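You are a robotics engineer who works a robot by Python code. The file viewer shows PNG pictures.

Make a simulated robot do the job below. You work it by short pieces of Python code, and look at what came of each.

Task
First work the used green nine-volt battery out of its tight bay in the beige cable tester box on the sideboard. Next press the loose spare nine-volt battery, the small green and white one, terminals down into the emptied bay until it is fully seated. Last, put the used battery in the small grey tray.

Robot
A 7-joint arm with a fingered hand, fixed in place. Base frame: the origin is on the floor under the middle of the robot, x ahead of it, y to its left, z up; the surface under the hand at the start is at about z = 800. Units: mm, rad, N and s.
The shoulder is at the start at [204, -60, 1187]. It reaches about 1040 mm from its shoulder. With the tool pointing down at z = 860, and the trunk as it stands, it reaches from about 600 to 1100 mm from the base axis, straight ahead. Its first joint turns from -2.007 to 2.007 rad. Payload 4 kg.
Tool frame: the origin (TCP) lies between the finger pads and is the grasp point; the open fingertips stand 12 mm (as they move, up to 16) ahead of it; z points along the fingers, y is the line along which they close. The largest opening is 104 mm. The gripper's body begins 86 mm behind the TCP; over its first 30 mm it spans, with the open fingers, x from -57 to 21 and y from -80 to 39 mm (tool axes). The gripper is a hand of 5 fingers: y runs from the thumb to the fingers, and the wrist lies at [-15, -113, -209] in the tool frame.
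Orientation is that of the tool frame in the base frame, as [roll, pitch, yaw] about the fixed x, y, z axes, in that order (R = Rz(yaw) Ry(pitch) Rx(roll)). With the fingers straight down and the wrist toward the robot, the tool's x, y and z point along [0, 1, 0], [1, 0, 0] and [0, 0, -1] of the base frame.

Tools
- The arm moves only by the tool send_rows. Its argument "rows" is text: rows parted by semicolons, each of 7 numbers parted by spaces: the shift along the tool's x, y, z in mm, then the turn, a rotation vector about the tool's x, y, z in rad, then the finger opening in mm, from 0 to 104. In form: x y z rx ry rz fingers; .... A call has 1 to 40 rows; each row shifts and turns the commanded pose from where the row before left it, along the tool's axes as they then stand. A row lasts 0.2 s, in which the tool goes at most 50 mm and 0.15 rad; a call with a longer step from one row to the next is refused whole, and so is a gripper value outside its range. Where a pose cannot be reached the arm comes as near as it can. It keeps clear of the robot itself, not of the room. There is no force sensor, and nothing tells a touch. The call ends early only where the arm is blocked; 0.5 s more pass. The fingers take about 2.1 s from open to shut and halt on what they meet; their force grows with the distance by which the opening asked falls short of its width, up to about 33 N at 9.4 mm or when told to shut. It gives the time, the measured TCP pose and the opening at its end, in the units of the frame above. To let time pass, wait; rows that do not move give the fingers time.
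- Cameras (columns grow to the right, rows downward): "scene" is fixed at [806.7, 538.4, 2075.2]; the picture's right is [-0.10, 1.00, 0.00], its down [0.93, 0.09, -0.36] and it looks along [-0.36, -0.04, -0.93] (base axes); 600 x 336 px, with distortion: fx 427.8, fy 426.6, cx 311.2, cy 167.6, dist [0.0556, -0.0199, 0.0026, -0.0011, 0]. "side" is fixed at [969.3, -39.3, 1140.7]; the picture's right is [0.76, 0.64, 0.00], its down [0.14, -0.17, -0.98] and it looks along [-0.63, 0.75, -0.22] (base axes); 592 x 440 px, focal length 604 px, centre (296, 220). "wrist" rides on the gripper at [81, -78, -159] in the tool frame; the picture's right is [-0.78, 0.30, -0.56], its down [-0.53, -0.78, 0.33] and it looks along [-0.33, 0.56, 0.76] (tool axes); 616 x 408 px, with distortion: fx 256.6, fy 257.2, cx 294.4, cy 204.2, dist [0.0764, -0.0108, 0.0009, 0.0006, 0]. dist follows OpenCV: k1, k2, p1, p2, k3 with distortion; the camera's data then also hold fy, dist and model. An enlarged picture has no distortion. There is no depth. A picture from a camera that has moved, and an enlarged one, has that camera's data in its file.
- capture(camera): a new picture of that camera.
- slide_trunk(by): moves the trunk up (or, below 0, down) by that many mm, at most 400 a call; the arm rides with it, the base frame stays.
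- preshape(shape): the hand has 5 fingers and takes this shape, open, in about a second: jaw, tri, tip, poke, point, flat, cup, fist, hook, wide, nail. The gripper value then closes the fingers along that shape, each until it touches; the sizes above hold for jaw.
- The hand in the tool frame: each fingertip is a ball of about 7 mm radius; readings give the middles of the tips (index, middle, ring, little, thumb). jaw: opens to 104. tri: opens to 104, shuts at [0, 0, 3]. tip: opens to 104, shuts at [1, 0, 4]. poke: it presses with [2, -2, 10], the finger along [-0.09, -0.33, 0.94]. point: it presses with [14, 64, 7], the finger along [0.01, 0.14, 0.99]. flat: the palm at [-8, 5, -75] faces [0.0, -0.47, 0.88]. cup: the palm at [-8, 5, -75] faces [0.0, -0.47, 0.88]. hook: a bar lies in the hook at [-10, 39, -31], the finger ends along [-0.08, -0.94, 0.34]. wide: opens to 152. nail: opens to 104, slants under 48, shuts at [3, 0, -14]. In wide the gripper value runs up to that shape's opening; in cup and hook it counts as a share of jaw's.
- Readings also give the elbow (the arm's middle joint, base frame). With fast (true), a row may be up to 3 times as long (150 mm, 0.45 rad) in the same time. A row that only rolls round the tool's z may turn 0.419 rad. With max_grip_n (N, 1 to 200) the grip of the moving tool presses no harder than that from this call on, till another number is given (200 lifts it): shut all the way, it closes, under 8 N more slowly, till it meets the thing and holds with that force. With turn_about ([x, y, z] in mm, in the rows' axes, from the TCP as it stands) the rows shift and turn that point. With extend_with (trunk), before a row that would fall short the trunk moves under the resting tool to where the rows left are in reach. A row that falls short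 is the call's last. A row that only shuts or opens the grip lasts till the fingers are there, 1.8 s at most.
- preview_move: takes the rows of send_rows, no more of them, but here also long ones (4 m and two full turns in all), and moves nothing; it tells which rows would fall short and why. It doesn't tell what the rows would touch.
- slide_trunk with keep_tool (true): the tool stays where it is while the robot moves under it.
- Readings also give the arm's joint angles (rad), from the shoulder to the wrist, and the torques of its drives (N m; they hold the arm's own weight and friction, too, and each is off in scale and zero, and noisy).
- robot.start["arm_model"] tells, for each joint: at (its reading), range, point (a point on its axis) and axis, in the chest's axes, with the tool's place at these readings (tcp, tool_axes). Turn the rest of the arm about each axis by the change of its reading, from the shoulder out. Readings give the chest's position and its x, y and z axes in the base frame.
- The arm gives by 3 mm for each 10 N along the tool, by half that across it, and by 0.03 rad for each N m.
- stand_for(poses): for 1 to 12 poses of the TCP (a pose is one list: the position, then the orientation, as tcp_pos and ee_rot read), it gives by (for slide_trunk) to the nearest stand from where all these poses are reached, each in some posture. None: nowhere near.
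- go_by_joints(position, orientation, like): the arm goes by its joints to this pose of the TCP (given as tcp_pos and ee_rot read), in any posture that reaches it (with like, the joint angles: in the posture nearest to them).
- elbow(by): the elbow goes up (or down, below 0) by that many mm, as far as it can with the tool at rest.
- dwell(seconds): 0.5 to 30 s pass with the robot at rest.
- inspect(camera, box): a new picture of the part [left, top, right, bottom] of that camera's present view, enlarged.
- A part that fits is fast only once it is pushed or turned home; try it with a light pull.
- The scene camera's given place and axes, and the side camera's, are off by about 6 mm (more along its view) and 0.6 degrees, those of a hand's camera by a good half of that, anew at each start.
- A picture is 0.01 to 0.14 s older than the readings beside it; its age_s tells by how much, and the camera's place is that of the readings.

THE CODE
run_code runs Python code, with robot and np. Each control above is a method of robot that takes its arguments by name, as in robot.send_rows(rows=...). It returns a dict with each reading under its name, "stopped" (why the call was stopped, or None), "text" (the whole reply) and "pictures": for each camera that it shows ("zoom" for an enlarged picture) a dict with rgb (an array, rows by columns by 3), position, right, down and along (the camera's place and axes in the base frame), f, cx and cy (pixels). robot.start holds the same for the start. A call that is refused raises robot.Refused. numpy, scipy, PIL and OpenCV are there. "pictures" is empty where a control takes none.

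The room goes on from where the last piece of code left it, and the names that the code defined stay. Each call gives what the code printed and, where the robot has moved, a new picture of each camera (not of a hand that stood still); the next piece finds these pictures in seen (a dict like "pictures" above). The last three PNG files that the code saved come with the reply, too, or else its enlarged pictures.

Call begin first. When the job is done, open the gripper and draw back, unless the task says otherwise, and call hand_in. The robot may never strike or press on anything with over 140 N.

Request:
begin()

```text
The code runs in /workdir/runs/start0.
t: 0.0
tcp_pos: [20.9, 533.2, 1060.4]
ee_rot: [3.141, 0.0, 1.571]
gripper_width: 103.5
shape: jaw
fingertips: [[6.6, 57.9, 3.4], [-11.1, 59.3, 4.1], [-27.8, 58.3, 0.0], [-43.4, 56.6, -19.0], [-0.9, -59.5, 3.1]]
joint angles: [-1.503, 0.995, 0.965, 1.443, 1.97, -1.721, -0.492]
joint torques: [1.06, -19.38, 8.06, -8.21, -0.05, -0.92, 0.17]
elbow: [195.3, 309.6, 1400.3]
trunk travel left (down, up): [-722.0, 188.0]
chest position: [204.2, 1.2, 1187.6]
chest axes: [[1.0, -0.0002, -0.0003], [0.0002, 1.0, -0.001], [0.0003, 0.001, 1.0]]
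at 0 s; pictures: scene, wrist, side
```

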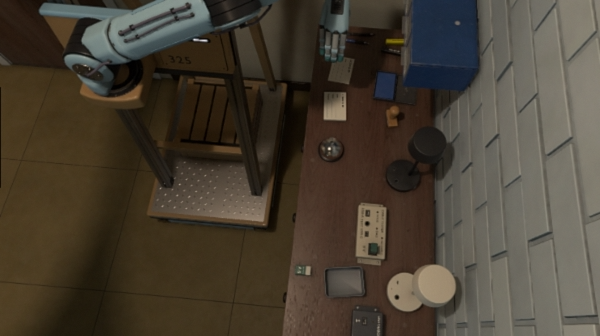

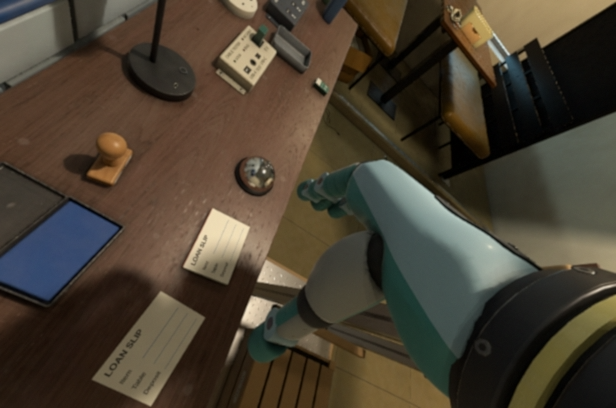

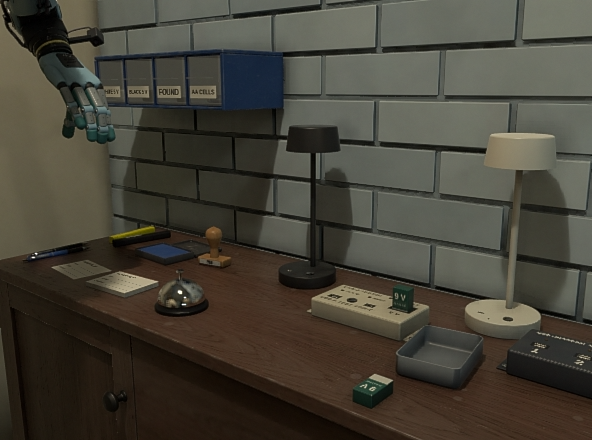

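```python
import json
from PIL import Image
print({k:v for k,v in robot.start.items() if k not in('pictures','text')})
for c,p in robot.start['pictures'].items():
    print(c,{k:v for k,v in p.items() if k!='rgb'})
def save(p,name,scale=1):
    im=Image.fromarray(p['rgb'])
    if scale!=1: im=im.resize((int(im.width*scale),int(im.height*scale)),Image.LANCZOS)
    im.save(name)
z1=robot.inspect(camera='side',box=[300,260,450,360]); 
z2=robot.inspect(camera='side',box=[330,350,430,425]); 
z3=robot.inspect(camera='scene',box=[280,190,420,310]); 
for z in (z1,z2,z3):
    print({k:v for k,v in z['pictures']['zoom'].items() if k!='rgb'}, z['pictures']['zoom']['rgb'].shape)
```

```text
{'stopped': None, 't': 0.0, 'tcp_pos': [20.9, 533.2, 1060.4], 'ee_rot': [3.141, 0.0, 1.571], 'gripper_width': 103.5, 'shape': 'jaw', 'fingertips': [[6.6, 57.9, 3.4], [-11.1, 59.3, 4.1], [-27.8, 58.3, 0.0], [-43.4, 56.6, -19.0], [-0.9, -59.5, 3.1]], 'joint angles': [-1.503, 0.995, 0.965, 1.443, 1.97, -1.721, -0.492], 'joint torques': [1.06, -19.38, 8.06, -8.21, -0.05, -0.92, 0.17], 'elbow': [195.3, 309.6, 1400.3], 'trunk travel left (down, up)': [-722.0, 188.0], 'chest position': [204.2, 1.2, 1187.6], 'chest axes': [[1.0, -0.0002, -0.0003], [0.0002, 1.0, -0.001], [0.0003, 0.001, 1.0]], 'arm_model': {'at': [-1.50325, 0.99466, 0.96499, 1.44391, 1.971, -1.72072, -0.49201], 'range': [[-1.95477, 1.95477], [-0.31416, 2.70526], [-2.56563, 2.56563], [0.03491, 2.56563], [-2.86234, 2.86234], [-2.00713, 2.00713], [-3.00197, 3.00197]], 'point': [[-0.3, -61.0, -99.6], [-0.4, -61.1, 0.4], [6.8, 45.2, 69.8], [-8.4, 308.0, 212.6], [-96.7, 395.7, 188.0], [-297.5, 515.5, 84.6], [-255.4, 515.5, 28.7]], 'axis': [[0.0003, 0.001, -1.0], [-0.9977, 0.0675, -0.0002], [0.0564, 0.8362, 0.5456], [-0.5986, -0.409, 0.6888], [-0.7855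, 0.4683, -0.4045], [0.3778, 0.8807, 0.2857], [0.6018, 0.0009, -0.7986]], 'slides': [False, False, False, False, False, False, False], 'tcp': [-184.0, 530.7, -124.6], 'tool_axes': [[0.0006, 1.0, 0.0016], [1.0, -0.0006, 0.0], [0.0, 0.0016, -1.0]]}}
scene {'position': array([ 806.7,  538.4, 2075.2]), 'right': array([-0.0986,  0.9951,  0.    ]), 'down': array([ 0.9271,  0.0918, -0.3634]), 'along': array([-0.3617, -0.0358, -0.9316]), 'f': 427.8, 'cx': 311.2, 'cy': 167.6, 'fy': 426.6, 'dist': array([ 0.0556, -0.0199,  0.0026, -0.0011,  0.    ]), 'model': 'radial', 'age_s': 0.089}
wrist {'position': array([ -58.1,  614.3, 1218.9]), 'right': array([ 0.2953, -0.7771,  0.5558]), 'down': array([-0.7776, -0.5335, -0.3327]), 'along': array([ 0.5551, -0.3339, -0.7618]), 'f': 256.6, 'cx': 294.4, 'cy': 204.2, 'fy': 257.2, 'dist': array([ 0.0764, -0.0108,  0.0009,  0.0006,  0.    ]), 'model': 'radial', 'age_s': 0.029}
side {'position': array([ 969.3,  -39.3, 1140.7]), 'right': array([0.7644, 0.6448, 0.    ]), 'down': array([ 0.1419, -0.1682, -0.9755]), 'along': array([-0.629 ,  0.7457, -0.22  ]), 'f': 604.4, 'cx': 296.0, 'cy': 220.0, 'age_s': 0.07}
{'position': array([ 969.3,  -39.3, 1140.7]), 'right': array([0.7644, 0.6448, 0.    ]), 'down': array([ 0.1419, -0.1682, -0.9755]), 'along': array([-0.629 ,  0.7457, -0.22  ]), 'f': 2385.5, 'cx': -15.8, 'cy': -135.2, 'age_s': 0.07} (440, 592, 3)
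{'position': array([ 969.3,  -39.3, 1140.7]), 'right': array([0.7644, 0.6448, 0.    ]), 'down': array([ 0.1419, -0.1682, -0.9755]), 'along': array([-0.629 ,  0.7457, -0.22  ]), 'f': 3546.1, 'cx': -196.8, 'cy': -762.7, 'age_s': 0.07} (440, 592, 3)
{'position': array([ 806.7,  538.4, 2075.2]), 'right': array([-0.0986,  0.9951,  0.    ]), 'down': array([ 0.9271,  0.0918, -0.3634]), 'along': array([-0.3617, -0.0358, -0.9316]), 'f': 1190.3, 'cx': 192.3, 'cy': -62.1, 'age_s': 0.089} (332, 600, 3)
at 0 s; pictures: 002_zoom.png, 003_zoom.png, 004_zoom.png
```

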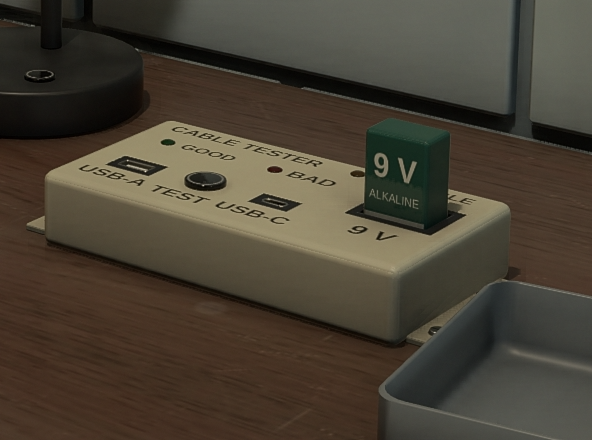

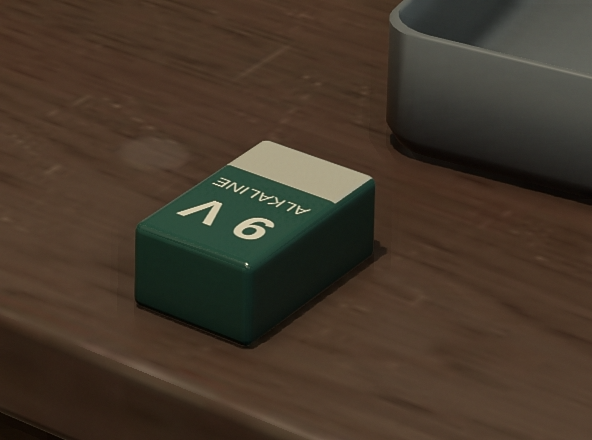

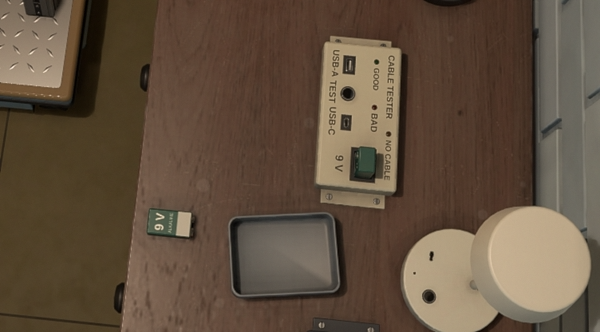

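```python
a=robot.inspect(camera='side',box=[355,262,453,335])['pictures']['zoom']
b=robot.inspect(camera='scene',box=[260,245,360,301])['pictures']['zoom']
c=robot.inspect(camera='scene',box=[325,215,425,271])['pictures']['zoom']
save(a,'a.png',2);save(b,'b.png',2);save(c,'c.png',2)
for z in (a,b,c): print({k:v for k,v in z.items() if k!='rgb'})
sp_side=z2['pictures']['zoom']
```

```text
{'position': array([ 969.3,  -39.3, 1140.7]), 'right': array([0.7644, 0.6448, 0.    ]), 'down': array([ 0.1419, -0.1682, -0.9755]), 'along': array([-0.629 ,  0.7457, -0.22  ]), 'f': 3643.2, 'cx': -355.0, 'cy': -253.2, 'age_s': 0.07}
{'position': array([ 806.7,  538.4, 2075.2]), 'right': array([-0.0986,  0.9951,  0.    ]), 'down': array([ 0.9271,  0.0918, -0.3634]), 'along': array([-0.3617, -0.0358, -0.9316]), 'f': 2560.9, 'cx': 306.9, 'cy': -462.9, 'age_s': 0.089}
{'position': array([ 806.7,  538.4, 2075.2]), 'right': array([-0.0986,  0.9951,  0.    ]), 'down': array([ 0.9271,  0.0918, -0.3634]), 'along': array([-0.3617, -0.0358, -0.9316]), 'f': 2538.8, 'cx': -77.3, 'cy': -280.3, 'age_s': 0.089}
at 0 s; pictures: a.png, b.png, c.png
```

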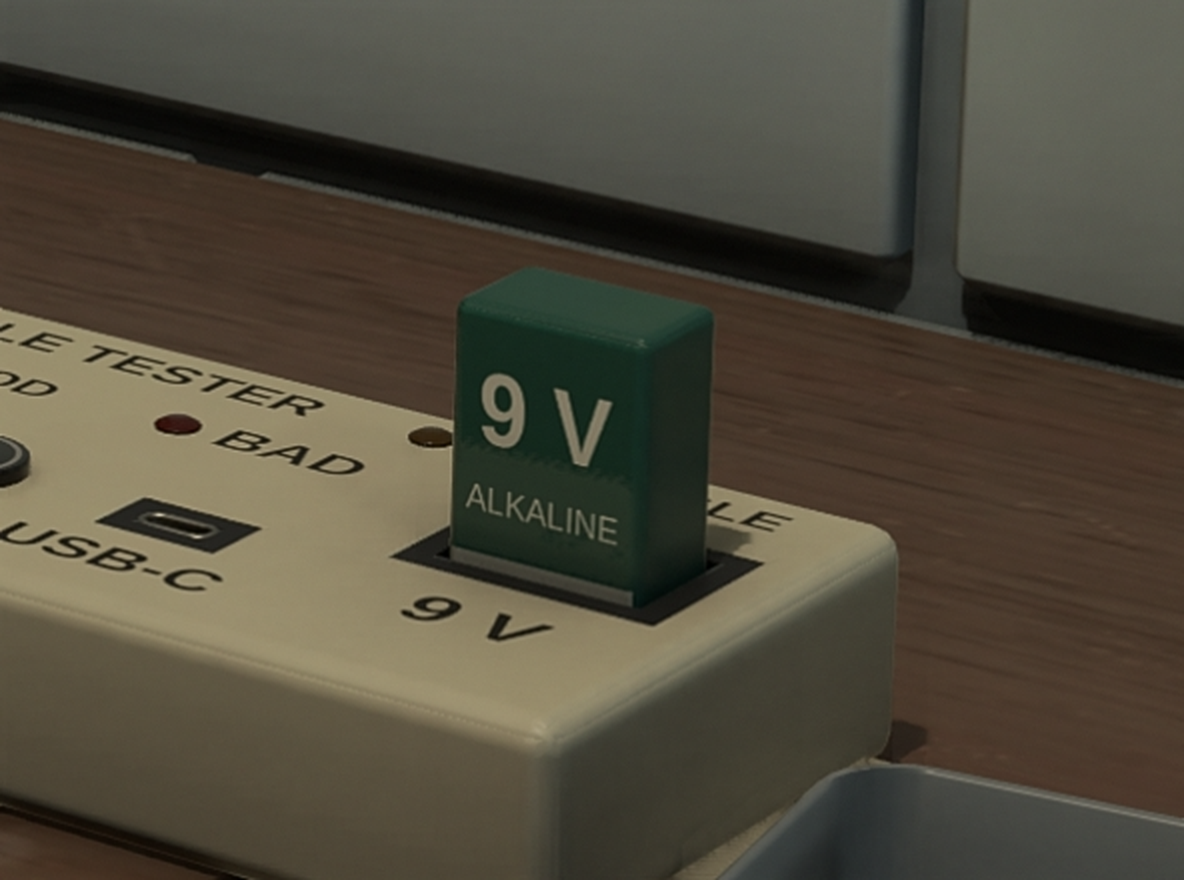

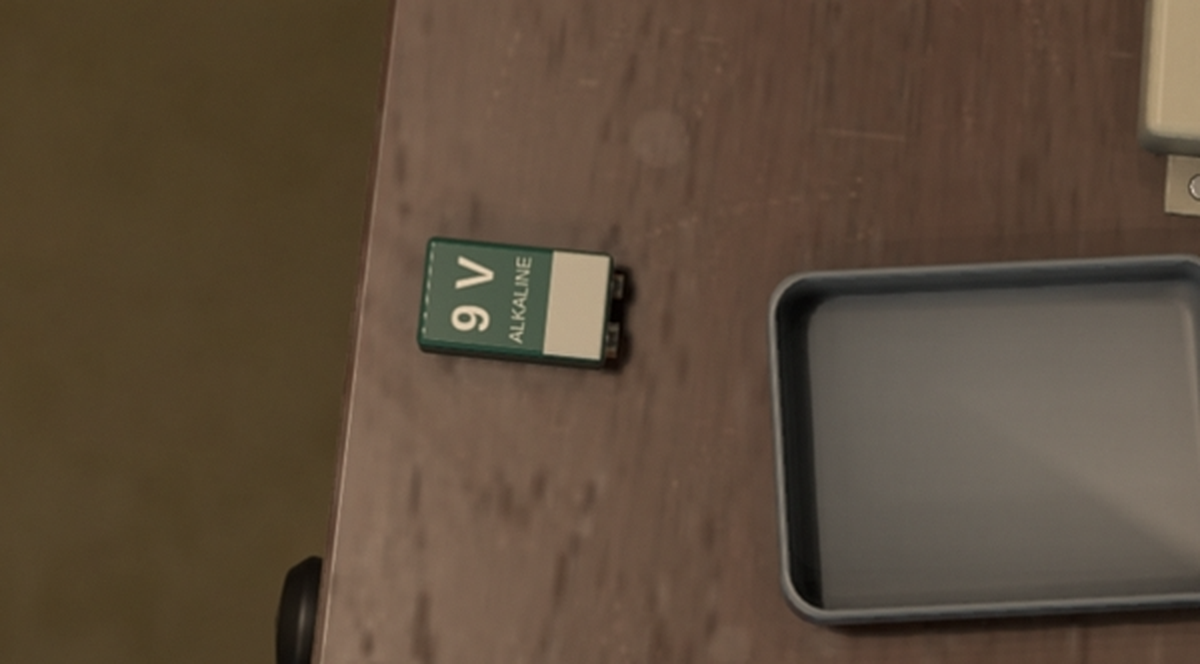

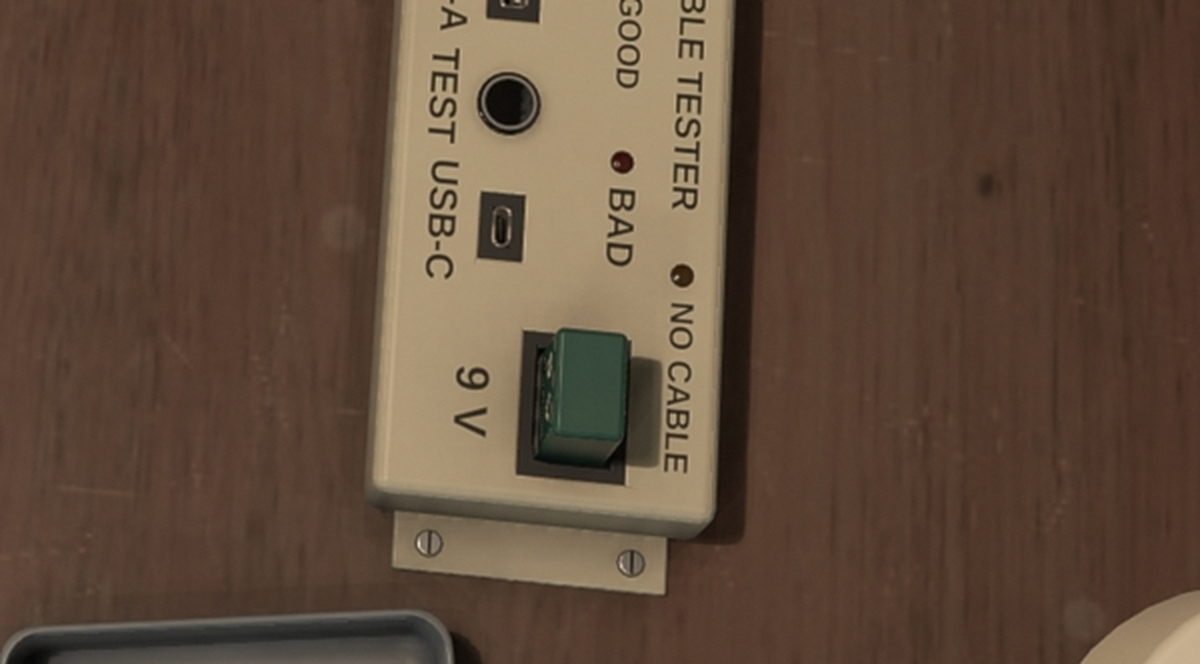

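```python
import cv2
from scipy.spatial.transform import Rotation as Rot
np.set_printoptions(precision=2,suppress=True,linewidth=150)
def ray(p,u,v,s=1):
    u=(u+0.5)/s-0.5; v=(v+0.5)/s-0.5
    x=(u-p['cx'])/p['f']; y=(v-p['cy'])/p.get('fy',p['f'])
    if 'dist' in p and p['dist'] is not None:
        K=np.array([[p['f'],0,p['cx']],[0,p.get('fy',p['f']),p['cy']],[0,0,1]])
        x,y=cv2.undistortPoints(np.array([[[u,v]]],float),K,np.array(p['dist'],float))[0,0]
    d=np.array(p['along'])+x*np.array(p['right'])+y*np.array(p['down'])
    return np.array(p['position'],float),d/np.linalg.norm(d)
def tri(*rays):
    A=np.zeros((3,3));B=np.zeros(3)
    for o,d in rays:
        M=np.eye(3)-np.outer(d,d);A+=M;B+=M@o
    X=np.linalg.solve(A,B)
    return X,[round(float(np.linalg.norm(np.cross(X-o,d))),2) for o,d in rays]
def onz(r,z):
    o,d=r; return o+d*(z-o[2])/d[2]
def proj(p,X,s=1):
    q=np.array(X,float)-p['position']
    x=q@p['right']/(q@p['along']);y=q@p['down']/(q@p['along'])
    if 'dist' in p and p['dist'] is not None:
        k1,k2,p1,p2,k3=p['dist'];r2=x*x+y*y;k=1+k1*r2+k2*r2*r2+k3*r2**3
        x,y=x*k+2*p1*x*y+p2*(r2+2*x*x),y*k+p1*(r2+2*y*y)+2*p2*x*y
    u=p['cx']+p['f']*x;v=p['cy']+p.get('fy',p['f'])*y
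    return np.array([(u+.5)*s-.5,(v+.5)*s-.5])
for n,pa,pc in [('top FL',(458,300),(557,328)),('FR',(645,343),(552,436)),('BR',(714,310),(625,441)),('BL',(532,265),(630,333)),
   ('frame FL',(391,557),(524,330)),('frame FR',(655,626),(516,474)),('frame BR',(764,564),(625,485)),('red',(178,424),(622,161)),('usbFL',(96,522),(482,192)),('usbFR',(215,553),(477,259))]:
    print(n,tri(ray(a,*pa,2),ray(c,*pc,2)))
for n,pa,pb in [('sp NL',(136,226),(431,238)),('NR',(248,265),(420,342)),('FR',(375,178),(603,360)),('FL',(265,140),(612,255))]:
    print(n,tri(ray(sp_side,*pa),ray(b,*pb,2)))
```

```text
top FL (array([543.57, 684.29, 855.07]), [1.71, 1.71])
FR (array([569.42, 684.16, 855.49]), [2.09, 2.09])
BR (array([568.72, 701.71, 854.76]), [2.11, 2.11])
BL (array([543.09, 701.98, 854.79]), [1.59, 1.59])
frame FL (array([537.97, 680.15, 822.38]), [1.6, 1.6])
frame FR (array([573.87, 680.05, 822.76]), [1.42, 1.42])
frame BR (array([573.69, 706.73, 822.54]), [1.63, 1.63])
red (array([492.9 , 702.39, 822.52]), [1.69, 1.69])
usbFL (array([503.99, 667.8 , 822.06]), [1.87, 1.87])
usbFR (array([521.25, 667.5 , 822.43]), [1.74, 1.74])
sp NL (array([620.9 , 474.45, 808.09]), [1.57, 1.57])
NR (array([645.97, 474.66, 808.78]), [1.51, 1.51])
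FR (array([646.  , 519.29, 808.69]), [1.3, 1.3])
FL (array([620.87, 518.94, 808.64]), [1.34, 1.34])
at 0 s; pictures: none, as the robot has not moved
```

```python
S0=robot.start['pictures']
d=robot.inspect(camera='scene',box=[270,100,490,330])['pictures']['zoom']
save(d,'a.png',2)
save(S0['side'],'b.png',2)
save(S0['wrist'],'c.png',2)
print({k:v for k,v in d.items() if k!='rgb'},d['rgb'].shape)
```

```text
{'position': array([ 806.7,  538.4, 2075.2]), 'right': array([-0.1,  1. ,  0. ]), 'down': array([ 0.93,  0.09, -0.36]), 'along': array([-0.36, -0.04, -0.93]), 'f': 620.6, 'cx': 201.1, 'cy': 98.1, 'age_s': 0.089} (332, 600, 3)
at 0 s; pictures: a.png, b.png, c.png
```

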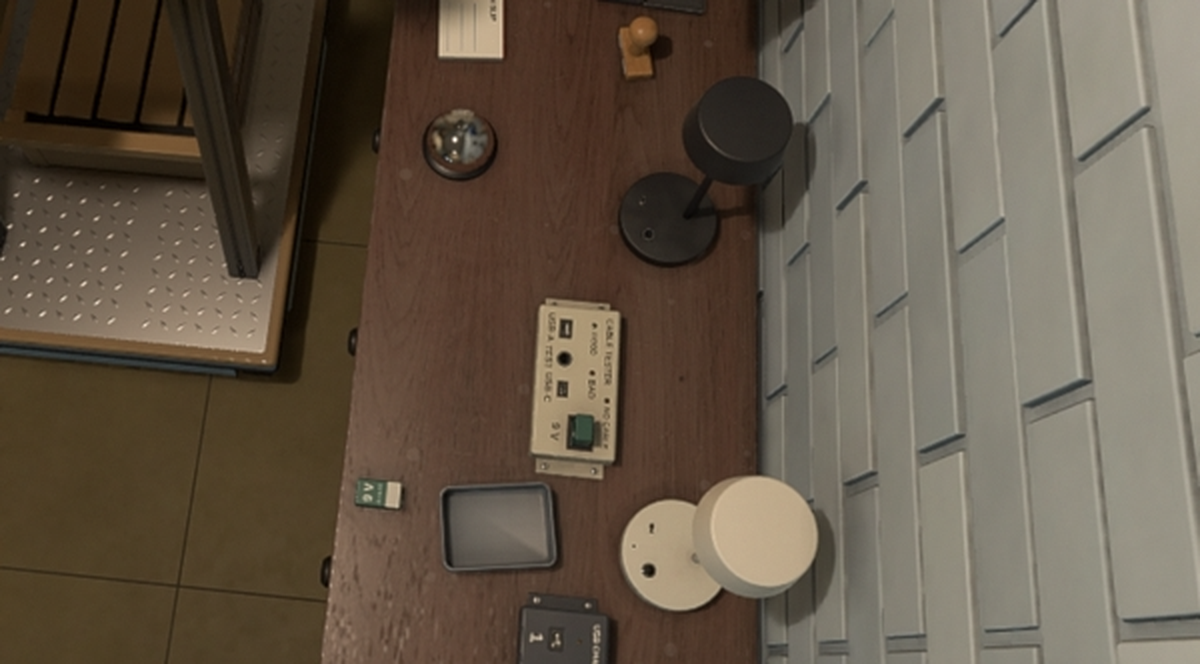

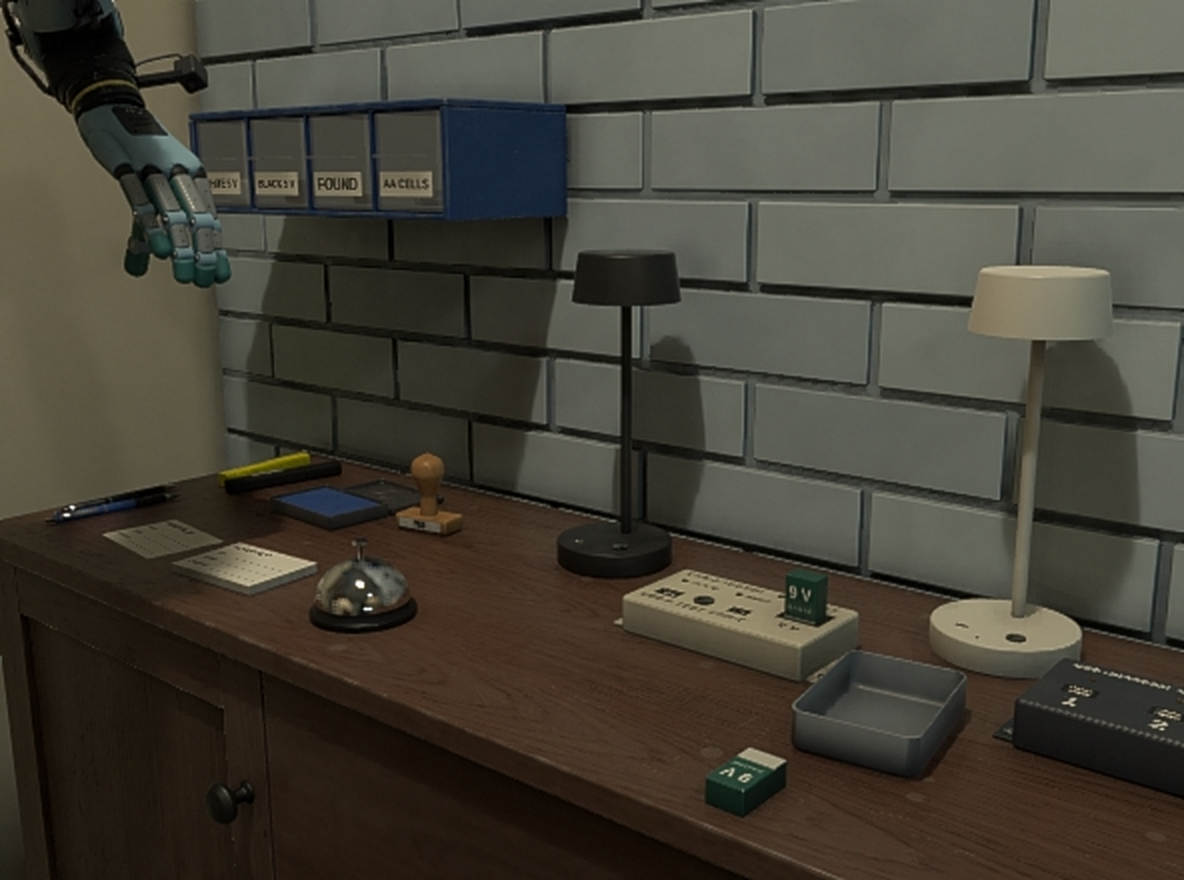

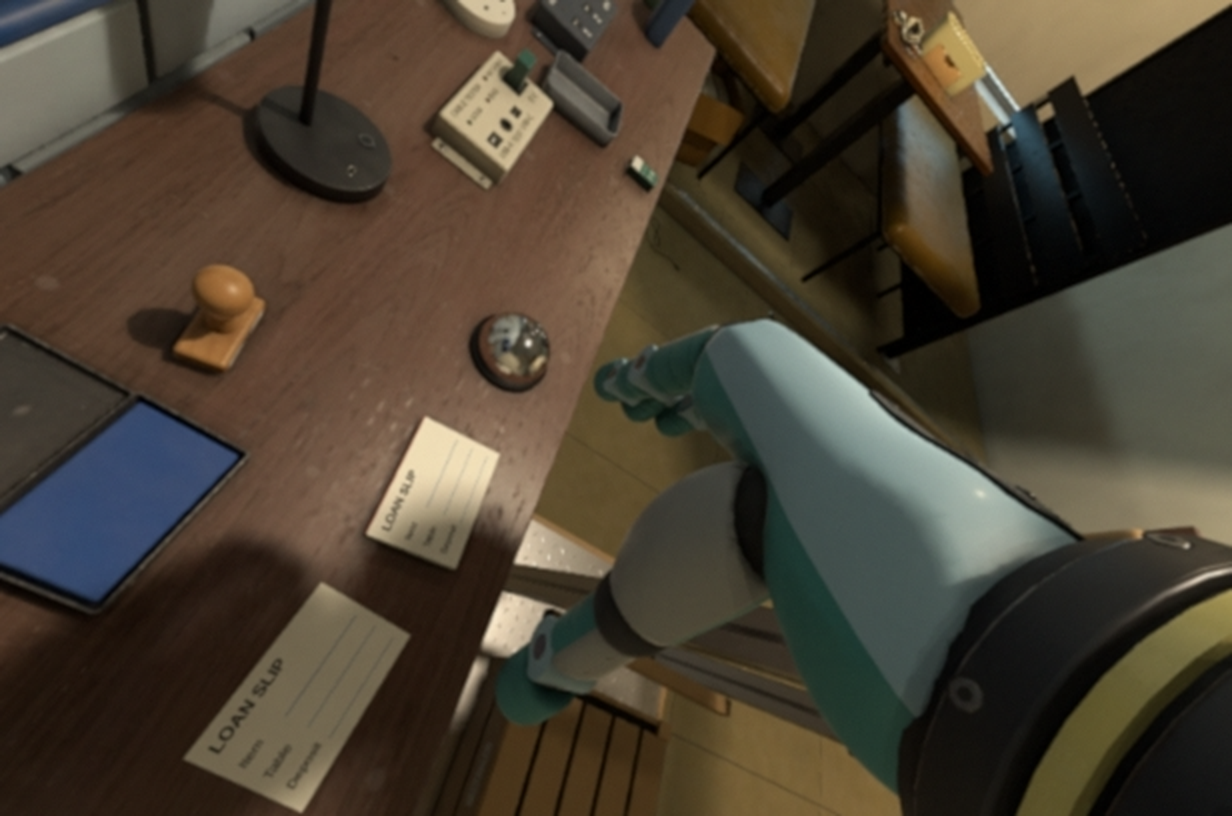

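```python
sd=S0['side']
for n,pa,pc in [('black top',(627,254),(745,118)),('white top',(1046,271),(765,531)),('bell',(359,543),(461,132)),('tray NL',(792,708),(440,487)),('tray NR',(915,742),(445,572)),('tray FR',(968,672),(557,566)),('tray FL',(850,651),(551,483)),('box2',(1015,700),(521,606))]:
    print(n,tri(ray(sd,*pa,2),ray(d,*pc,2)))
for pc in [(757,100),(760,400),(762,650),(392,10),(345,480),(322,650)]:
    print(pc,onz(ray(d,*pc,2),792))
def Rm(x=None,y=None,z=None):
    if x is None: x=np.cross(y,z)
    if y is None: y=np.cross(z,x)
    if z is None: z=np.cross(x,y)
    return np.array([x,y,z],float).T
def rpy(R): return list(Rot.from_matrix(R).as_euler('xyz'))
def R_of(e): return Rot.from_euler('xyz',e).as_matrix()
def pose(p,R): return [float(v) for v in list(p)+rpy(R)]
def Rgrasp(th): th=np.radians(th); return Rm(y=[-1,0,0],z=[0,np.sin(th),-np.cos(th)])
def Rins(ph): ph=np.radians(ph); return Rm(y=[1,0,0],z=[0,np.sin(ph),-np.cos(ph)])
RY=Rm(y=[0,1,0],z=[0,0,-1])
for n,ps in [('pullY',[pose([556,693,845],RY)]),('pullX',[pose([556,693,845],Rins(0))]),('g60',[pose([633,485,802],Rgrasp(60))]),('g75',[pose([633,485,802],Rgrasp(75))]),('g45',[pose([633,485,802],Rgrasp(45))]),('i30',[pose([556,693,845],Rins(30))])]:
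    try: print(n,robot.stand_for(poses=ps)['text'])
    except Exception as e: print(n,e)
```

```text
black top (array([ 307.68,  795.47, 1066.84]), [2.46, 2.46])
white top (array([ 667.32,  810.3 , 1070.76]), [2.14, 2.14])
bell (array([245.55, 542.5 , 850.77]), [6.07, 6.07])
tray NL (array([624.23, 557.53, 821.49]), [0.18, 0.18])
tray NR (array([701.92, 568.54, 819.51]), [2.82, 2.82])
tray FR (array([686.33, 676.46, 822.28]), [2.27, 2.27])
tray FL (array([607.  , 666.47, 818.63]), [2.35, 2.35])
box2 (array([728.14, 644.12, 826.93]), [1.0, 1.0])
(757, 100) [150.28 880.9  792.  ]
(760, 400) [498.26 882.39 792.  ]
(762, 650) [744.42 882.96 792.  ]
(392, 10) [ 74.62 453.26 792.  ]
(345, 480) [622.66 461.11 792.  ]
(322, 650) [786.56 457.65 792.  ]
pullY by: -100.0
pullX by: None
g60 by: -200.0
g75 by: -200.0
g45 by: -300.0
i30 by: -200.0
at 0 s; pictures: scene, wrist, side
```

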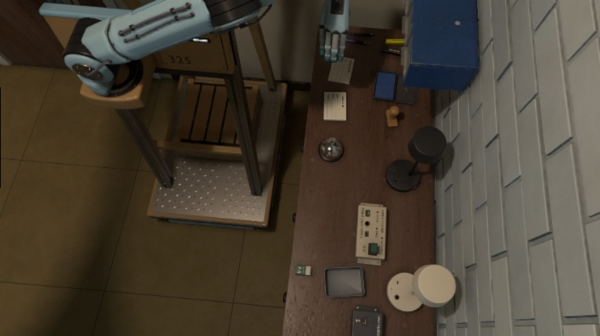

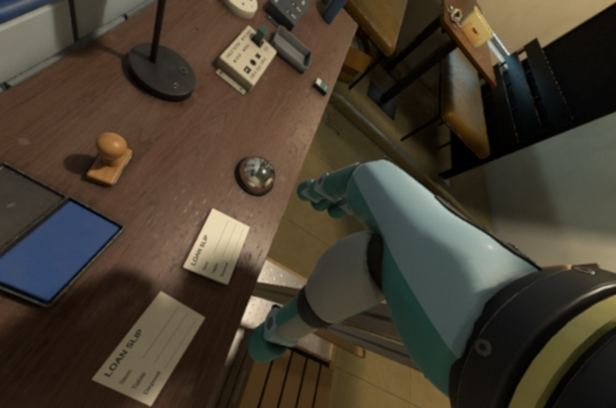

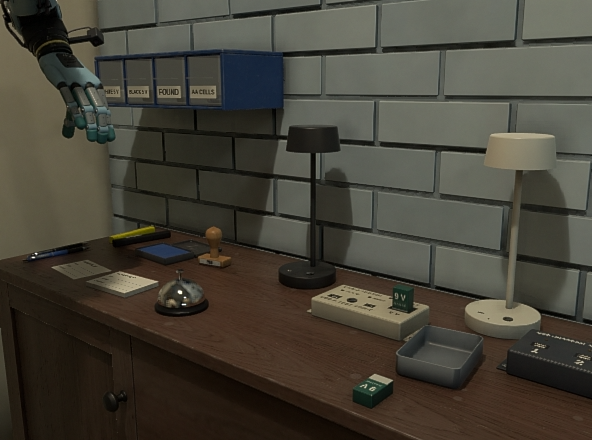

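```python
from scipy.optimize import least_squares
AM=robot.start['arm_model']
q0=np.array(AM['at']);RNG=np.array(AM['range']);PT=np.array(AM['point']);AX=np.array(AM['axis']);AX/=np.linalg.norm(AX,axis=1)[:,None]
T0=np.array(AM['tcp']);R0=np.array(AM['tool_axes']).T
CH=np.array(robot.start['chest position'])
def fk(q,ch=CH,full=False):
    R=np.eye(3);t=np.zeros(3);pts=[]
    for i in range(7):
        pts.append(R@PT[i]+t+ch)
        Ri=Rot.from_rotvec(AX[i]*(q[i]-q0[i])).as_matrix()
        t=t+R@(PT[i]-Ri@PT[i]);R=R@Ri
    if full: return R@T0+t+ch,R@R0,np.array(pts)
    return R@T0+t+ch,R@R0
def ik(p,R,ch=CH,seed=None,w=0.0):
    seed=q0 if seed is None else np.array(seed)
    def f(q):
        P,RR=fk(q,ch)
        return np.r_[P-p,200*Rot.from_matrix(RR@R.T).as_rotvec(),w*(q-seed)]
    r=least_squares(f,np.clip(seed,RNG[:,0]+.03,RNG[:,1]-.03),bounds=(RNG[:,0]+.02,RNG[:,1]-.02),max_nfev=60)
    return r.x,np.linalg.norm(r.fun[:6])
print(fk(q0,full=True))
rng=np.random.default_rng(0)
def sols(p,R,dz,n=8):
    out=[]
    for k in range(n):
        s=rng.uniform(RNG[:,0],RNG[:,1])*0.6; s[1]=rng.uniform(.8,2);s[0]=rng.uniform(-1.5,-.3);s[3]=1
        q,e=ik(np.array(p,float),R,CH+[0,0,dz],s)
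        if e<1: out.append(q)
    return out
import time;t=time.time()
for n,p,R in [('pullY',[556,693,845],RY),('g60',[633,485,802],Rgrasp(60)),('i30',[556,693,845],Rins(30))]:
    w=np.array(p)+R@[-15,-113,-209]
    print(n,w,np.linalg.norm(w-[204,-60,987]))
    for q in sols(p,R,-200,6): print('   ',q,fk(q,CH+[0,0,-200],True)[2][3])
print(time.time()-t)
```

```text
(array([  20.2,  531.9, 1063. ]), array([[ 0.,  1.,  0.],
       [ 1., -0.,  0.],
       [ 0.,  0., -1.]]), array([[ 203.9,  -59.8, 1088. ],
       [ 203.8,  -59.9, 1188. ],
       [ 211. ,   46.4, 1257.4],
       [ 195.8,  309.2, 1400.2],
       [ 107.5,  396.9, 1375.6],
       [ -93.3,  516.7, 1272.2],
       [ -51.2,  516.7, 1216.3]]))
pullY [ 571.  580. 1054.] 740.7955183449749
    [-1.34  1.11 -0.69  1.    1.28  0.86 -1.16] [ 316.85  316.8  1151.27]
    [-1.2   1.03 -0.33  1.    0.93  0.72 -1.06] [ 355.26  292.49 1173.  ]
    [-0.7   1.16  0.86  1.   -0.66  0.64 -0.23] [ 489.68  219.21 1135.45]
    [-0.74  1.12  0.74  1.   -0.51  0.61 -0.31] [ 477.92  224.8  1146.66]
    [-1.09  1.01 -0.09  1.    0.65  0.64 -0.94] [ 383.47  275.68 1178.93]
g60 [746.   311.5  919.49] 660.5560625509869
    [-0.89  1.08 -0.49  1.41 -1.61 -1.62 -0.56] [ 463.02  232.59 1157.16]
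    [ 0.    1.4   1.17  1.41 -0.    0.88 -2.95] [ 624.65  -24.73 1043.08]
    [-0.65  1.02 -0.07  1.41  1.26  1.38  2.62] [ 510.4   167.03 1177.39]
    [-0.55  1.02  0.09  1.41  1.15  1.29  2.66] [ 528.08  141.14 1177.19]
    [-0.01  1.38  1.14  1.41  0.05  0.88 -2.98] [ 623.24  -21.22 1050.93]
    [ 0.06  1.6   1.43  1.41  2.73 -0.93  0.47] [629.11 -44.34 971.88]
i30 [ 443.    575.51 1018.5 ] 679.6952863316624
    [-0.72  1.12  0.95  1.33  1.3  -1.01 -0.74] [ 477.94  222.69 1150.36]
    [-1.66  1.08 -0.85  1.33  0.54  0.31  1.13] [ 197.93  327.11 1165.5 ]
    [-1.52  0.97 -0.54  1.33 -0.27  0.28  1.75] [ 243.86  308.29 1198.15]
    [-1.27  0.91 -0.09  1.33 -1.06  0.44  2.29] [ 314.77  280.68 1218.29]
    [-1.74  1.18 -1.05  1.33 -2.17 -0.41 -2.3 ] [ 169.56  339.4  1131.9 ]
    [-1.7   1.11 -0.93  1.33 -2.41 -0.34 -2.14] [ 186.42  332.02 1153.58]
1.0008955001831055
at 0 s; pictures: none, as the robot has not moved
```

```python
class St: pass
st=St(); st.p=np.array(robot.start['tcp_pos']); st.R=R_of(robot.start['ee_rot']); st.g=104; st.last=robot.start
def meas(r): return np.array(r['tcp_pos']),R_of(r['ee_rot'])
def show(r):
    st.last=r
    print('t',r['t'],'pos',r['tcp_pos'],'rot',r['ee_rot'],'g',r['gripper_width'],'stop',r['stopped'],'\n  q',r['joint angles'],'tq',r['joint torques'],'chest',r['chest position'])
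def mkrows(p0,Ra,p1,Rb,g,step=40,astep=0.12,n=None):
    p1=np.array(p1,float); rv=Rot.from_matrix(Ra.T@Rb).as_rotvec()
    if n is None: n=int(max(1,np.ceil(np.linalg.norm(p1-p0)/step),np.ceil(np.linalg.norm(rv)/astep)))
    rows=[];R=Ra.copy()
    for i in range(n):
        dl=R.T@((p1-p0)/n); rows.append(list(dl)+list(rv/n)+[g]); R=R@Rot.from_rotvec(rv/n).as_matrix()
    return rows
def txt(rows): return '; '.join(' '.join('%.5f'%v for v in r) for r in rows)
def path(wps,g=None,step=40,astep=0.12):
    g=st.g if g is None else g
    p,R=st.p.copy(),st.R.copy();rows=[]
    for w in wps:
        p1=np.array(w[0],float);R1=R if len(w)<2 or w[1] is None else w[1]
        rows+=mkrows(p,R,p1,R1,g,step,astep);p,R=p1,R1
    return rows,p,R,g
def go(*wps,g=None,step=40,astep=0.12,quiet=False,**kw):
    rows,p,R,g=path(wps,g,step,astep)
    for i in range(0,len(rows),40):
        r=robot.send_rows(rows=txt(rows[i:i+40]),**kw)
        if r['stopped']: 
            print('STOPPED',r['text']); st.p,st.R=meas(r); st.g=g; st.last=r; return r
    st.p,st.R,st.g=p,R,g; st.last=r
    if not quiet:
        show(r); P,RR=meas(r); print('  err',P-p,np.degrees(Rot.from_matrix(RR@R.T).as_rotvec()))
    return r
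def prev(*wps):
    rows,p,R,g=path(wps,None,50,.15); print(robot.preview_move(rows=txt(rows))['text'])
def sync(r): st.p,st.R=meas(r); show(r)
prev(([300,450,1100],Rins(0)),([450,520,1080],RY))
for s in ([-1.09,1.01,-0.09,1,0.65,0.64,-0.94],[-0.7,1.16,0.86,1.,-0.66,0.64,-0.23]):
    q,e=ik(np.array([450,480,1080.]),RY,CH,s,w=0.3);print(q,e)
    for k in np.linspace(0,1,9):
        P,R,pts=fk(q0+(q-q0)*k,CH,True);print('  ',P,P+R@[81,-78,-159],pts[3])
```

```text
every row is in reach
fingertips at the last pose, as now bent (base frame): [[443.0, 576.0, 1078.0], [460.0, 577.0, 1077.0], [477.0, 577.0, 1081.0], [492.0, 575.0, 1100.0], [449.0, 459.0, 1079.0]]
[-0.73  0.49  0.37  1.97  0.82  0.22 -1.32] 0.00223338852262182
   [  20.2  531.9 1063. ] [ -57.75  612.69 1222.13] [ 195.8  309.2 1400.2]
   [  78.25  591.94 1063.54] [  -3.55  637.16 1234.39] [ 231.18  295.44 1421.06]
   [ 139.77  637.78 1072.66] [  50.96  648.66 1245.63] [ 263.69  277.15 1441.28]
   [ 201.36  664.93 1084.71] [ 105.29  645.44 1252.99] [ 292.65  254.81 1460.77]
   [ 260.69  671.08 1094.46] [ 159.57  626.72 1254.88] [ 317.49  228.99 1479.48]
   [ 316.47  655.34 1098.48] [ 214.03  592.3  1251.64] [ 337.72  200.37 1497.31]
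   [ 367.76  617.63 1095.92] [ 268.28  542.49 1245.53] [ 352.94  169.68 1514.19]
   [ 413.1   558.61 1088.53] [ 320.79  478.34 1240.06] [ 362.88  137.73 1530.03]
   [ 450.  480. 1080.] [ 369.  402. 1239.] [ 367.41  105.36 1544.75]
[-0.39  0.61  0.82  1.97 -0.57  0.18 -0.05] 0.0009670386420142181
   [  20.2  531.9 1063. ] [ -57.75  612.69 1222.13] [ 195.8  309.2 1400.2]
   [  93.41  629.36 1087.52] [  11.91  643.41 1263.83] [ 245.39  296.62 1417.12]
   [ 157.75  699.54 1131.32] [  73.5   651.24 1300.13] [ 291.11  276.88 1433.55]
   [ 206.98  736.26 1175.23] [ 126.61  639.76 1324.08] [ 331.89  250.88 1449.44]
   [ 242.96  739.95 1201.21] [ 173.66  613.23 1331.84] [ 366.83  219.69 1464.77]
   [ 274.99  713.9  1198.87] [ 218.55  575.02 1323.18] [ 395.25  184.49 1479.5 ]
   [ 315.34  660.89 1169.08] [ 265.01  526.9  1301.14] [ 416.7   146.59 1493.6 ]
   [ 373.18  582.37 1123.44] [ 315.2   469.27 1270.99] [ 431.    107.3  1507.04]
   [ 450.  480. 1080.] [ 369.  402. 1239.] [ 438.18   67.95 1519.79]
at 0 s; pictures: scene, wrist, side
```

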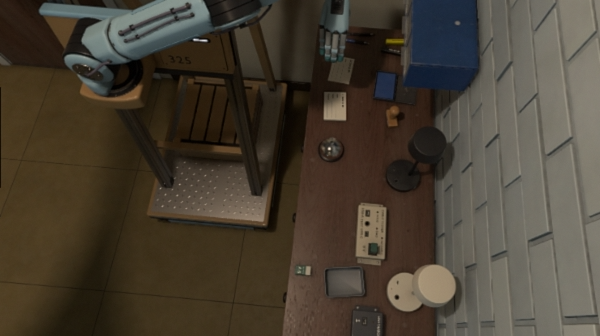

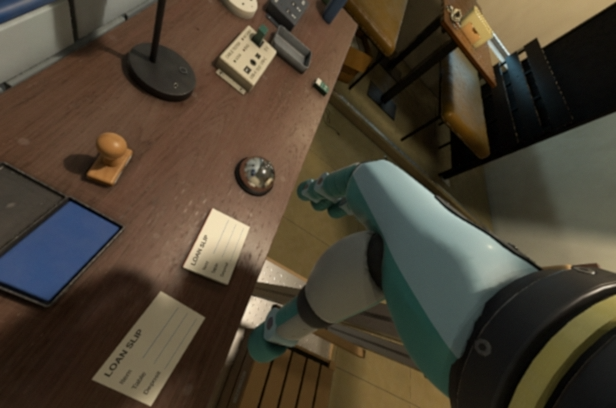

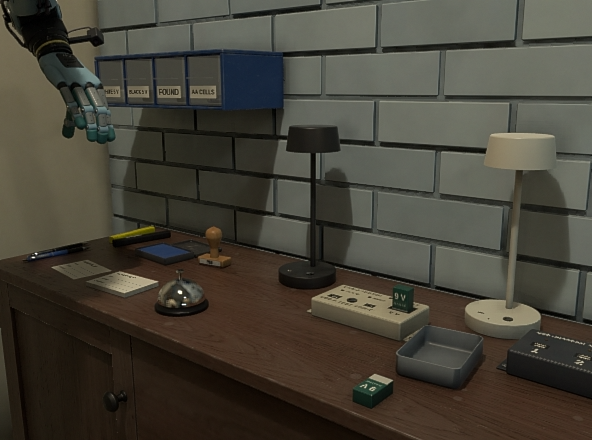

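```python
r=go(([300,480,1080],Rins(0)),([450,520,1080],RY))
r=robot.slide_trunk(by=-200,keep_tool=True); show(r); print(r['text'])
```

```text
t 6.0 pos [449.2, 519.0, 1080.7] rot [-3.141, -0.003, -3.142] g 103.5 stop None 
  q [-0.234, 0.948, 1.258, 1.866, 1.784, -0.557, -2.594] tq [2.24, -16.29, 10.19, -7.71, -0.02, 1.09, 0.18] chest [204.5, 1.2, 1187.7]
  err [-0.8 -1.   0.7] [-0.03  0.17 -0.02]
t 9.4 pos [448.8, 517.9, 1081.6] rot [-3.141, -0.003, -3.142] g 103.5 stop None 
  q [-0.176, 0.808, 1.599, 1.67, 2.131, -0.904, -2.8] tq [2.18, -14.1, 9.5, -9.45, 0.11, 1.0, 0.18] chest [240.2, 0.2, 988.2]
t: 9.4
tcp_pos: [448.8, 517.9, 1081.6]
ee_rot: [-3.141, -0.003, -3.142]
gripper_width: 103.5
shape: jaw
fingertips: [[6.6, 57.9, 3.4], [-11.1, 59.3, 4.1], [-27.8, 58.3, 0.0], [-43.4, 56.6, -19.0], [-0.9, -59.5, 3.1]]
joint angles: [-0.176, 0.808, 1.599, 1.67, 2.131, -0.904, -2.8]
joint torques: [2.18, -14.1, 9.5, -9.45, 0.11, 1.0, 0.18]
elbow: [535.2, 34.3, 1280.1]
trunk travel left (down, up): [-522.0, 388.0]
chest position: [240.2, 0.2, 988.2]
chest axes: [[1.0, 0.0, -0.001], [0.0, 1.0, -0.0005], [0.001, 0.0005, 1.0]]
at 9 s; pictures: scene, wrist, side
```

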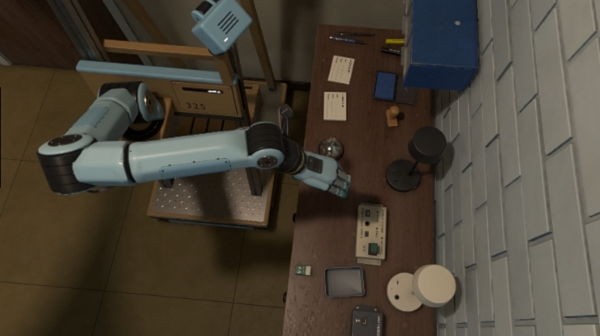

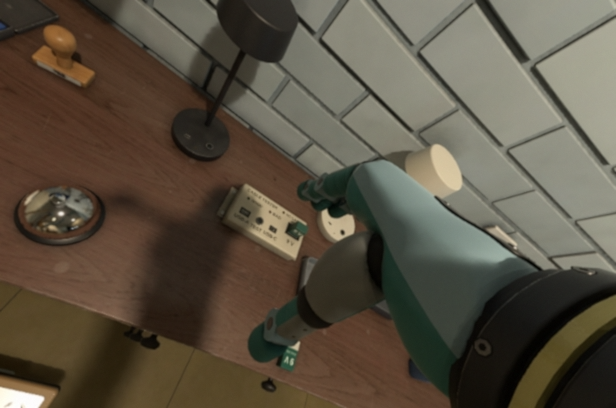

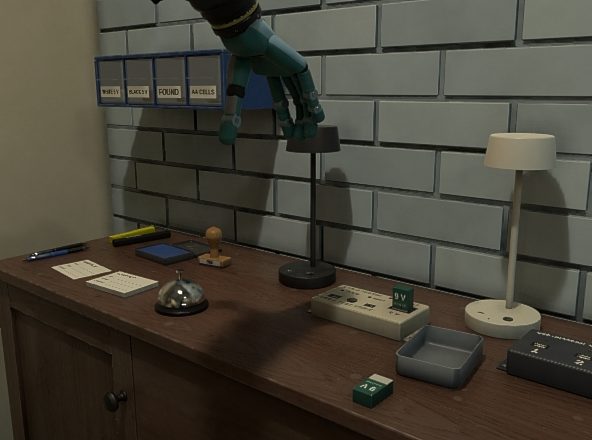

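```python
st.p=np.array([449.6,518.9,1080.9])
r=go(([480,560,980],RY))
def grip(g,**kw):
    r=robot.send_rows(rows=txt([[0,0,0,0,0,0,g]]),**kw); st.g=g; st.last=r
    print('grip',g,'->',r['gripper_width'],r['fingertips'],r['tcp_pos'],r['stopped']); return r
ims=[]
for sh in ('tip','tri','jaw'):
    r=robot.preshape(shape=sh); print(sh,r['fingertips'],r['tcp_pos'])
    for g in (50,26,17):
        r=grip(g)
        if g==26:
            z=robot.inspect(camera='side',box=[200,90,400,240])['pictures']['zoom']; save(z,sh+'.png')
```

```text
t 10.5 pos [480.8, 558.3, 980.1] rot [-3.139, -0.004, -3.142] g 103.8 stop None 
  q [-0.288, 0.93, 1.408, 1.655, 1.99, -0.775, -2.777] tq [1.25, -17.13, 10.01, -8.43, 0.02, 1.05, 0.13] chest [240.9, 0.2, 985.2]
  err [ 0.8 -1.7  0.1] [-0.15  0.23 -0.02]
tip [[-0.1, 58.2, 2.9], [-9.1, -3.2, -46.1], [-25.0, -5.9, -52.7], [-37.2, -8.7, -57.0], [-0.9, -59.5, 3.1]] [481.1, 558.2, 979.9]
grip 50 -> 49.1 [[-0.5, 31.8, 3.7], [-8.9, -4.3, -46.8], [-24.8, -6.9, -55.8], [-37.0, -7.3, -62.1], [0.9, -33.0, 3.4]] [482.1, 558.2, 980.8] None
grip 26 -> 24.5 [[0.0, 18.3, 4.2], [-8.4, -3.8, -47.5], [-24.4, -7.0, -56.2], [-35.1, -7.9, -62.1], [0.3, -19.0, 3.0]] [482.2, 558.2, 980.9] None
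grip 17 -> 17.8 [[-0.3, 14.7, 4.2], [-8.7, -3.9, -48.0], [-25.2, -6.6, -54.7], [-37.3, -7.9, -61.7], [0.4, -16.1, 2.6]] [482.2, 558.2, 980.9] None
tri [[8.4, 57.9, 2.7], [-9.5, 54.5, 3.7], [-25.2, -6.6, -54.7], [-37.3, -7.9, -61.7], [0.3, -58.8, 1.8]] [482.2, 558.2, 980.9]
grip 50 -> 49.7 [[8.7, 32.1, 3.9], [-8.7, 32.0, 3.8], [-25.2, -6.6, -54.7], [-35.7, -8.0, -61.8], [0.1, -33.3, 2.8]] [482.2, 558.2, 980.9] None
grip 26 -> 24.4 [[8.8, 19.0, 5.2], [-9.6, 19.2, 3.9], [-24.4, -7.8, -55.6], [-36.9, -7.6, -61.4], [-0.3, -21.1, 2.6]] [482.2, 558.2, 980.9] None
grip 17 -> 14.0 [[7.9, 14.7, 4.2], [-9.4, 14.5, 4.4], [-24.9, -7.3, -55.0], [-35.2, -7.6, -62.4], [-0.2, -16.4, 3.0]] [482.2, 558.2, 980.9] None
jaw [[6.3, 56.3, 3.2], [-11.2, 57.9, 3.7], [-27.8, 52.0, 2.0], [-42.5, 46.7, -14.2], [-0.1, -58.0, 2.8]] [482.2, 558.3, 980.8]
grip 50 -> 51.2 [[6.6, 33.2, 4.5], [-10.6, 32.7, 3.9], [-27.4, 33.4, -0.2], [-42.8, 34.9, -12.5], [-0.2, -33.5, 3.2]] [482.2, 558.2, 980.9] None
grip 26 -> 26.8 [[6.2, 19.5, 5.0], [-10.8, 20.6, 3.5], [-26.7, 21.2, 0.0], [-43.6, 23.0, -11.7], [0.8, -20.3, 2.5]] [482.2, 558.2, 980.9] None
grip 17 -> 17.0 [[5.8, 13.3, 4.0], [-10.7, 15.3, 3.1], [-27.1, 16.4, 0.4], [-42.7, 18.1, -11.5], [0.5, -12.3, 1.8]] [482.2, 558.2, 980.9] None
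at 27 s; pictures: scene, wrist, side, tip.png, tri.png, jaw.png
```

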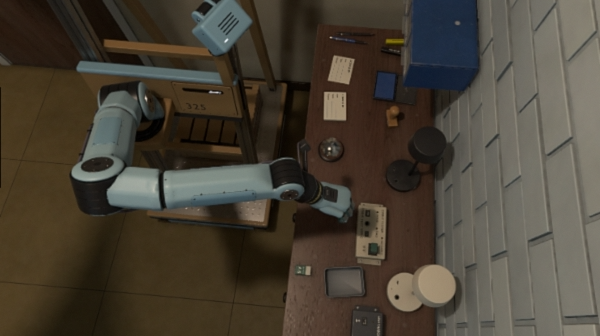

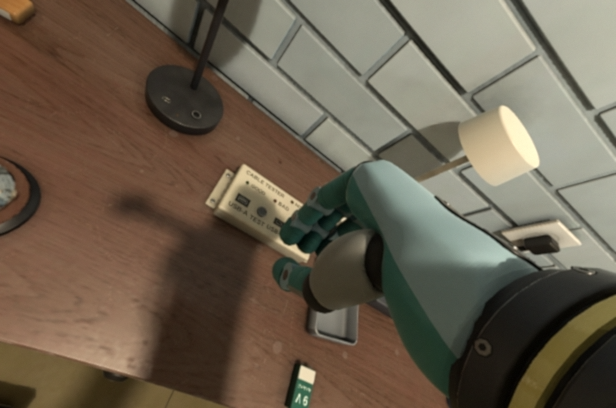

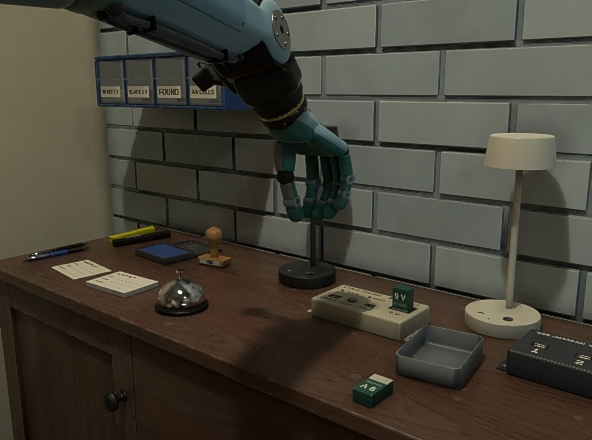

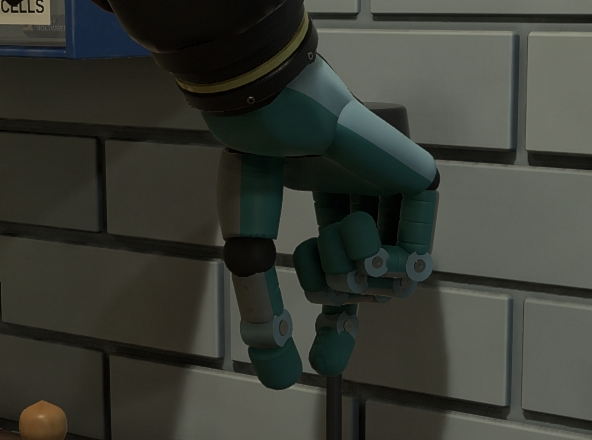

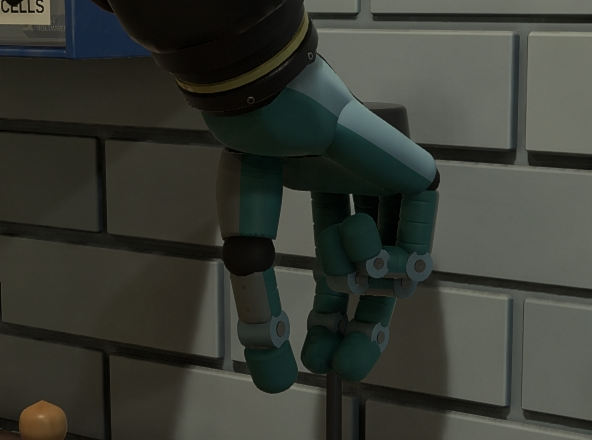

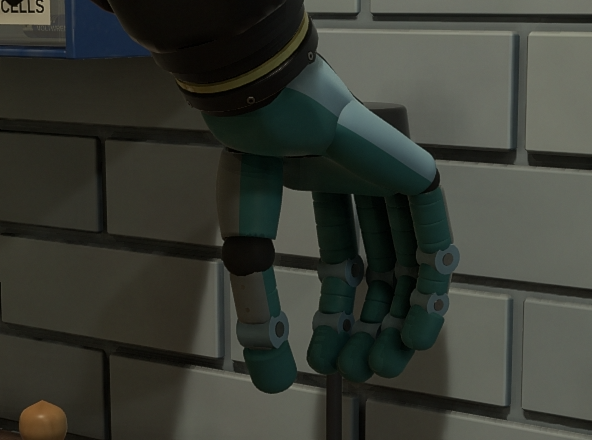

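```python
r=robot.preshape(shape='tri'); st.g=104
r=grip(50)
st.p=np.array([481.5,559,980.5])
prev(([556,693,930],RY),([556,693,845],RY))
r=go(([556,670,930],RY))
def zoom(cam,X,half,name=None,s=2,pic=None):
    p=robot.capture(camera=cam)['pictures'][cam] if cam=='wrist' else S0[cam]
    u,v=proj(p,X);H,W=p['rgb'].shape[:2];hh=half*H/W
    u=np.clip(u,half,W-half);v=np.clip(v,hh,H-hh)
    z=robot.inspect(camera=cam,box=[int(round(u-half)),int(round(v-hh)),int(round(u+half)),int(round(v+hh))])['pictures']['zoom']
    if name: save(z,name,s)
    return z
B=np.array([556,693,850.])
w1=zoom('wrist',B+[-20,0,-20],100,'a.png'); w1r=st.last
s1=zoom('side',[556,680,890],75,'b.png')
print({k:v for k,v in w1.items() if k!='rgb'})
```

```text
grip 50 -> 48.9 [[8.0, 31.7, 4.2], [-8.9, 31.2, 4.5], [-24.9, -7.9, -55.5], [-36.4, -8.5, -61.9], [-0.2, -32.5, 3.2]] [482.2, 558.2, 980.9] None
would fall short: row 4 (row 4: joint 7 at its end (1 is at the shoulder); short by 9.0 mm and 0.0 rad; another posture of the arm reaches the last pose; with extend_with the robot looks for a place from which the rows are in reach)
fingertips at the last pose, as now bent (base frame): [[546.0, 724.0, 841.0], [563.0, 723.0, 841.0], [579.0, 685.0, 900.0], [590.0, 684.0, 907.0], [554.0, 659.0, 842.0]]
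t 31.1 pos [556.6, 669.0, 928.5] rot [3.14, 0.001, -3.141] g 49.5 stop None 
  q [-0.524, 1.267, 1.485, 1.159, 1.805, -0.972, -3.014] tq [1.47, -21.64, 10.69, -4.16, 0.05, 1.13, 0.07] chest [240.9, 0.5, 985.4]
  err [ 0.6 -1.  -1.5] [ 0.09 -0.06  0.03]
{'position': array([ 475. ,  590. , 1087.1]), 'right': array([0.78, 0.3 , 0.56]), 'down': array([ 0.53, -0.78, -0.33]), 'along': array([ 0.33,  0.56, -0.76]), 'f': 807.7, 'cx': 494.6, 'cy': 91.8, 'age_s': 0.048}
at 31 s; pictures: scene, wrist, side, a.png, b.png
```

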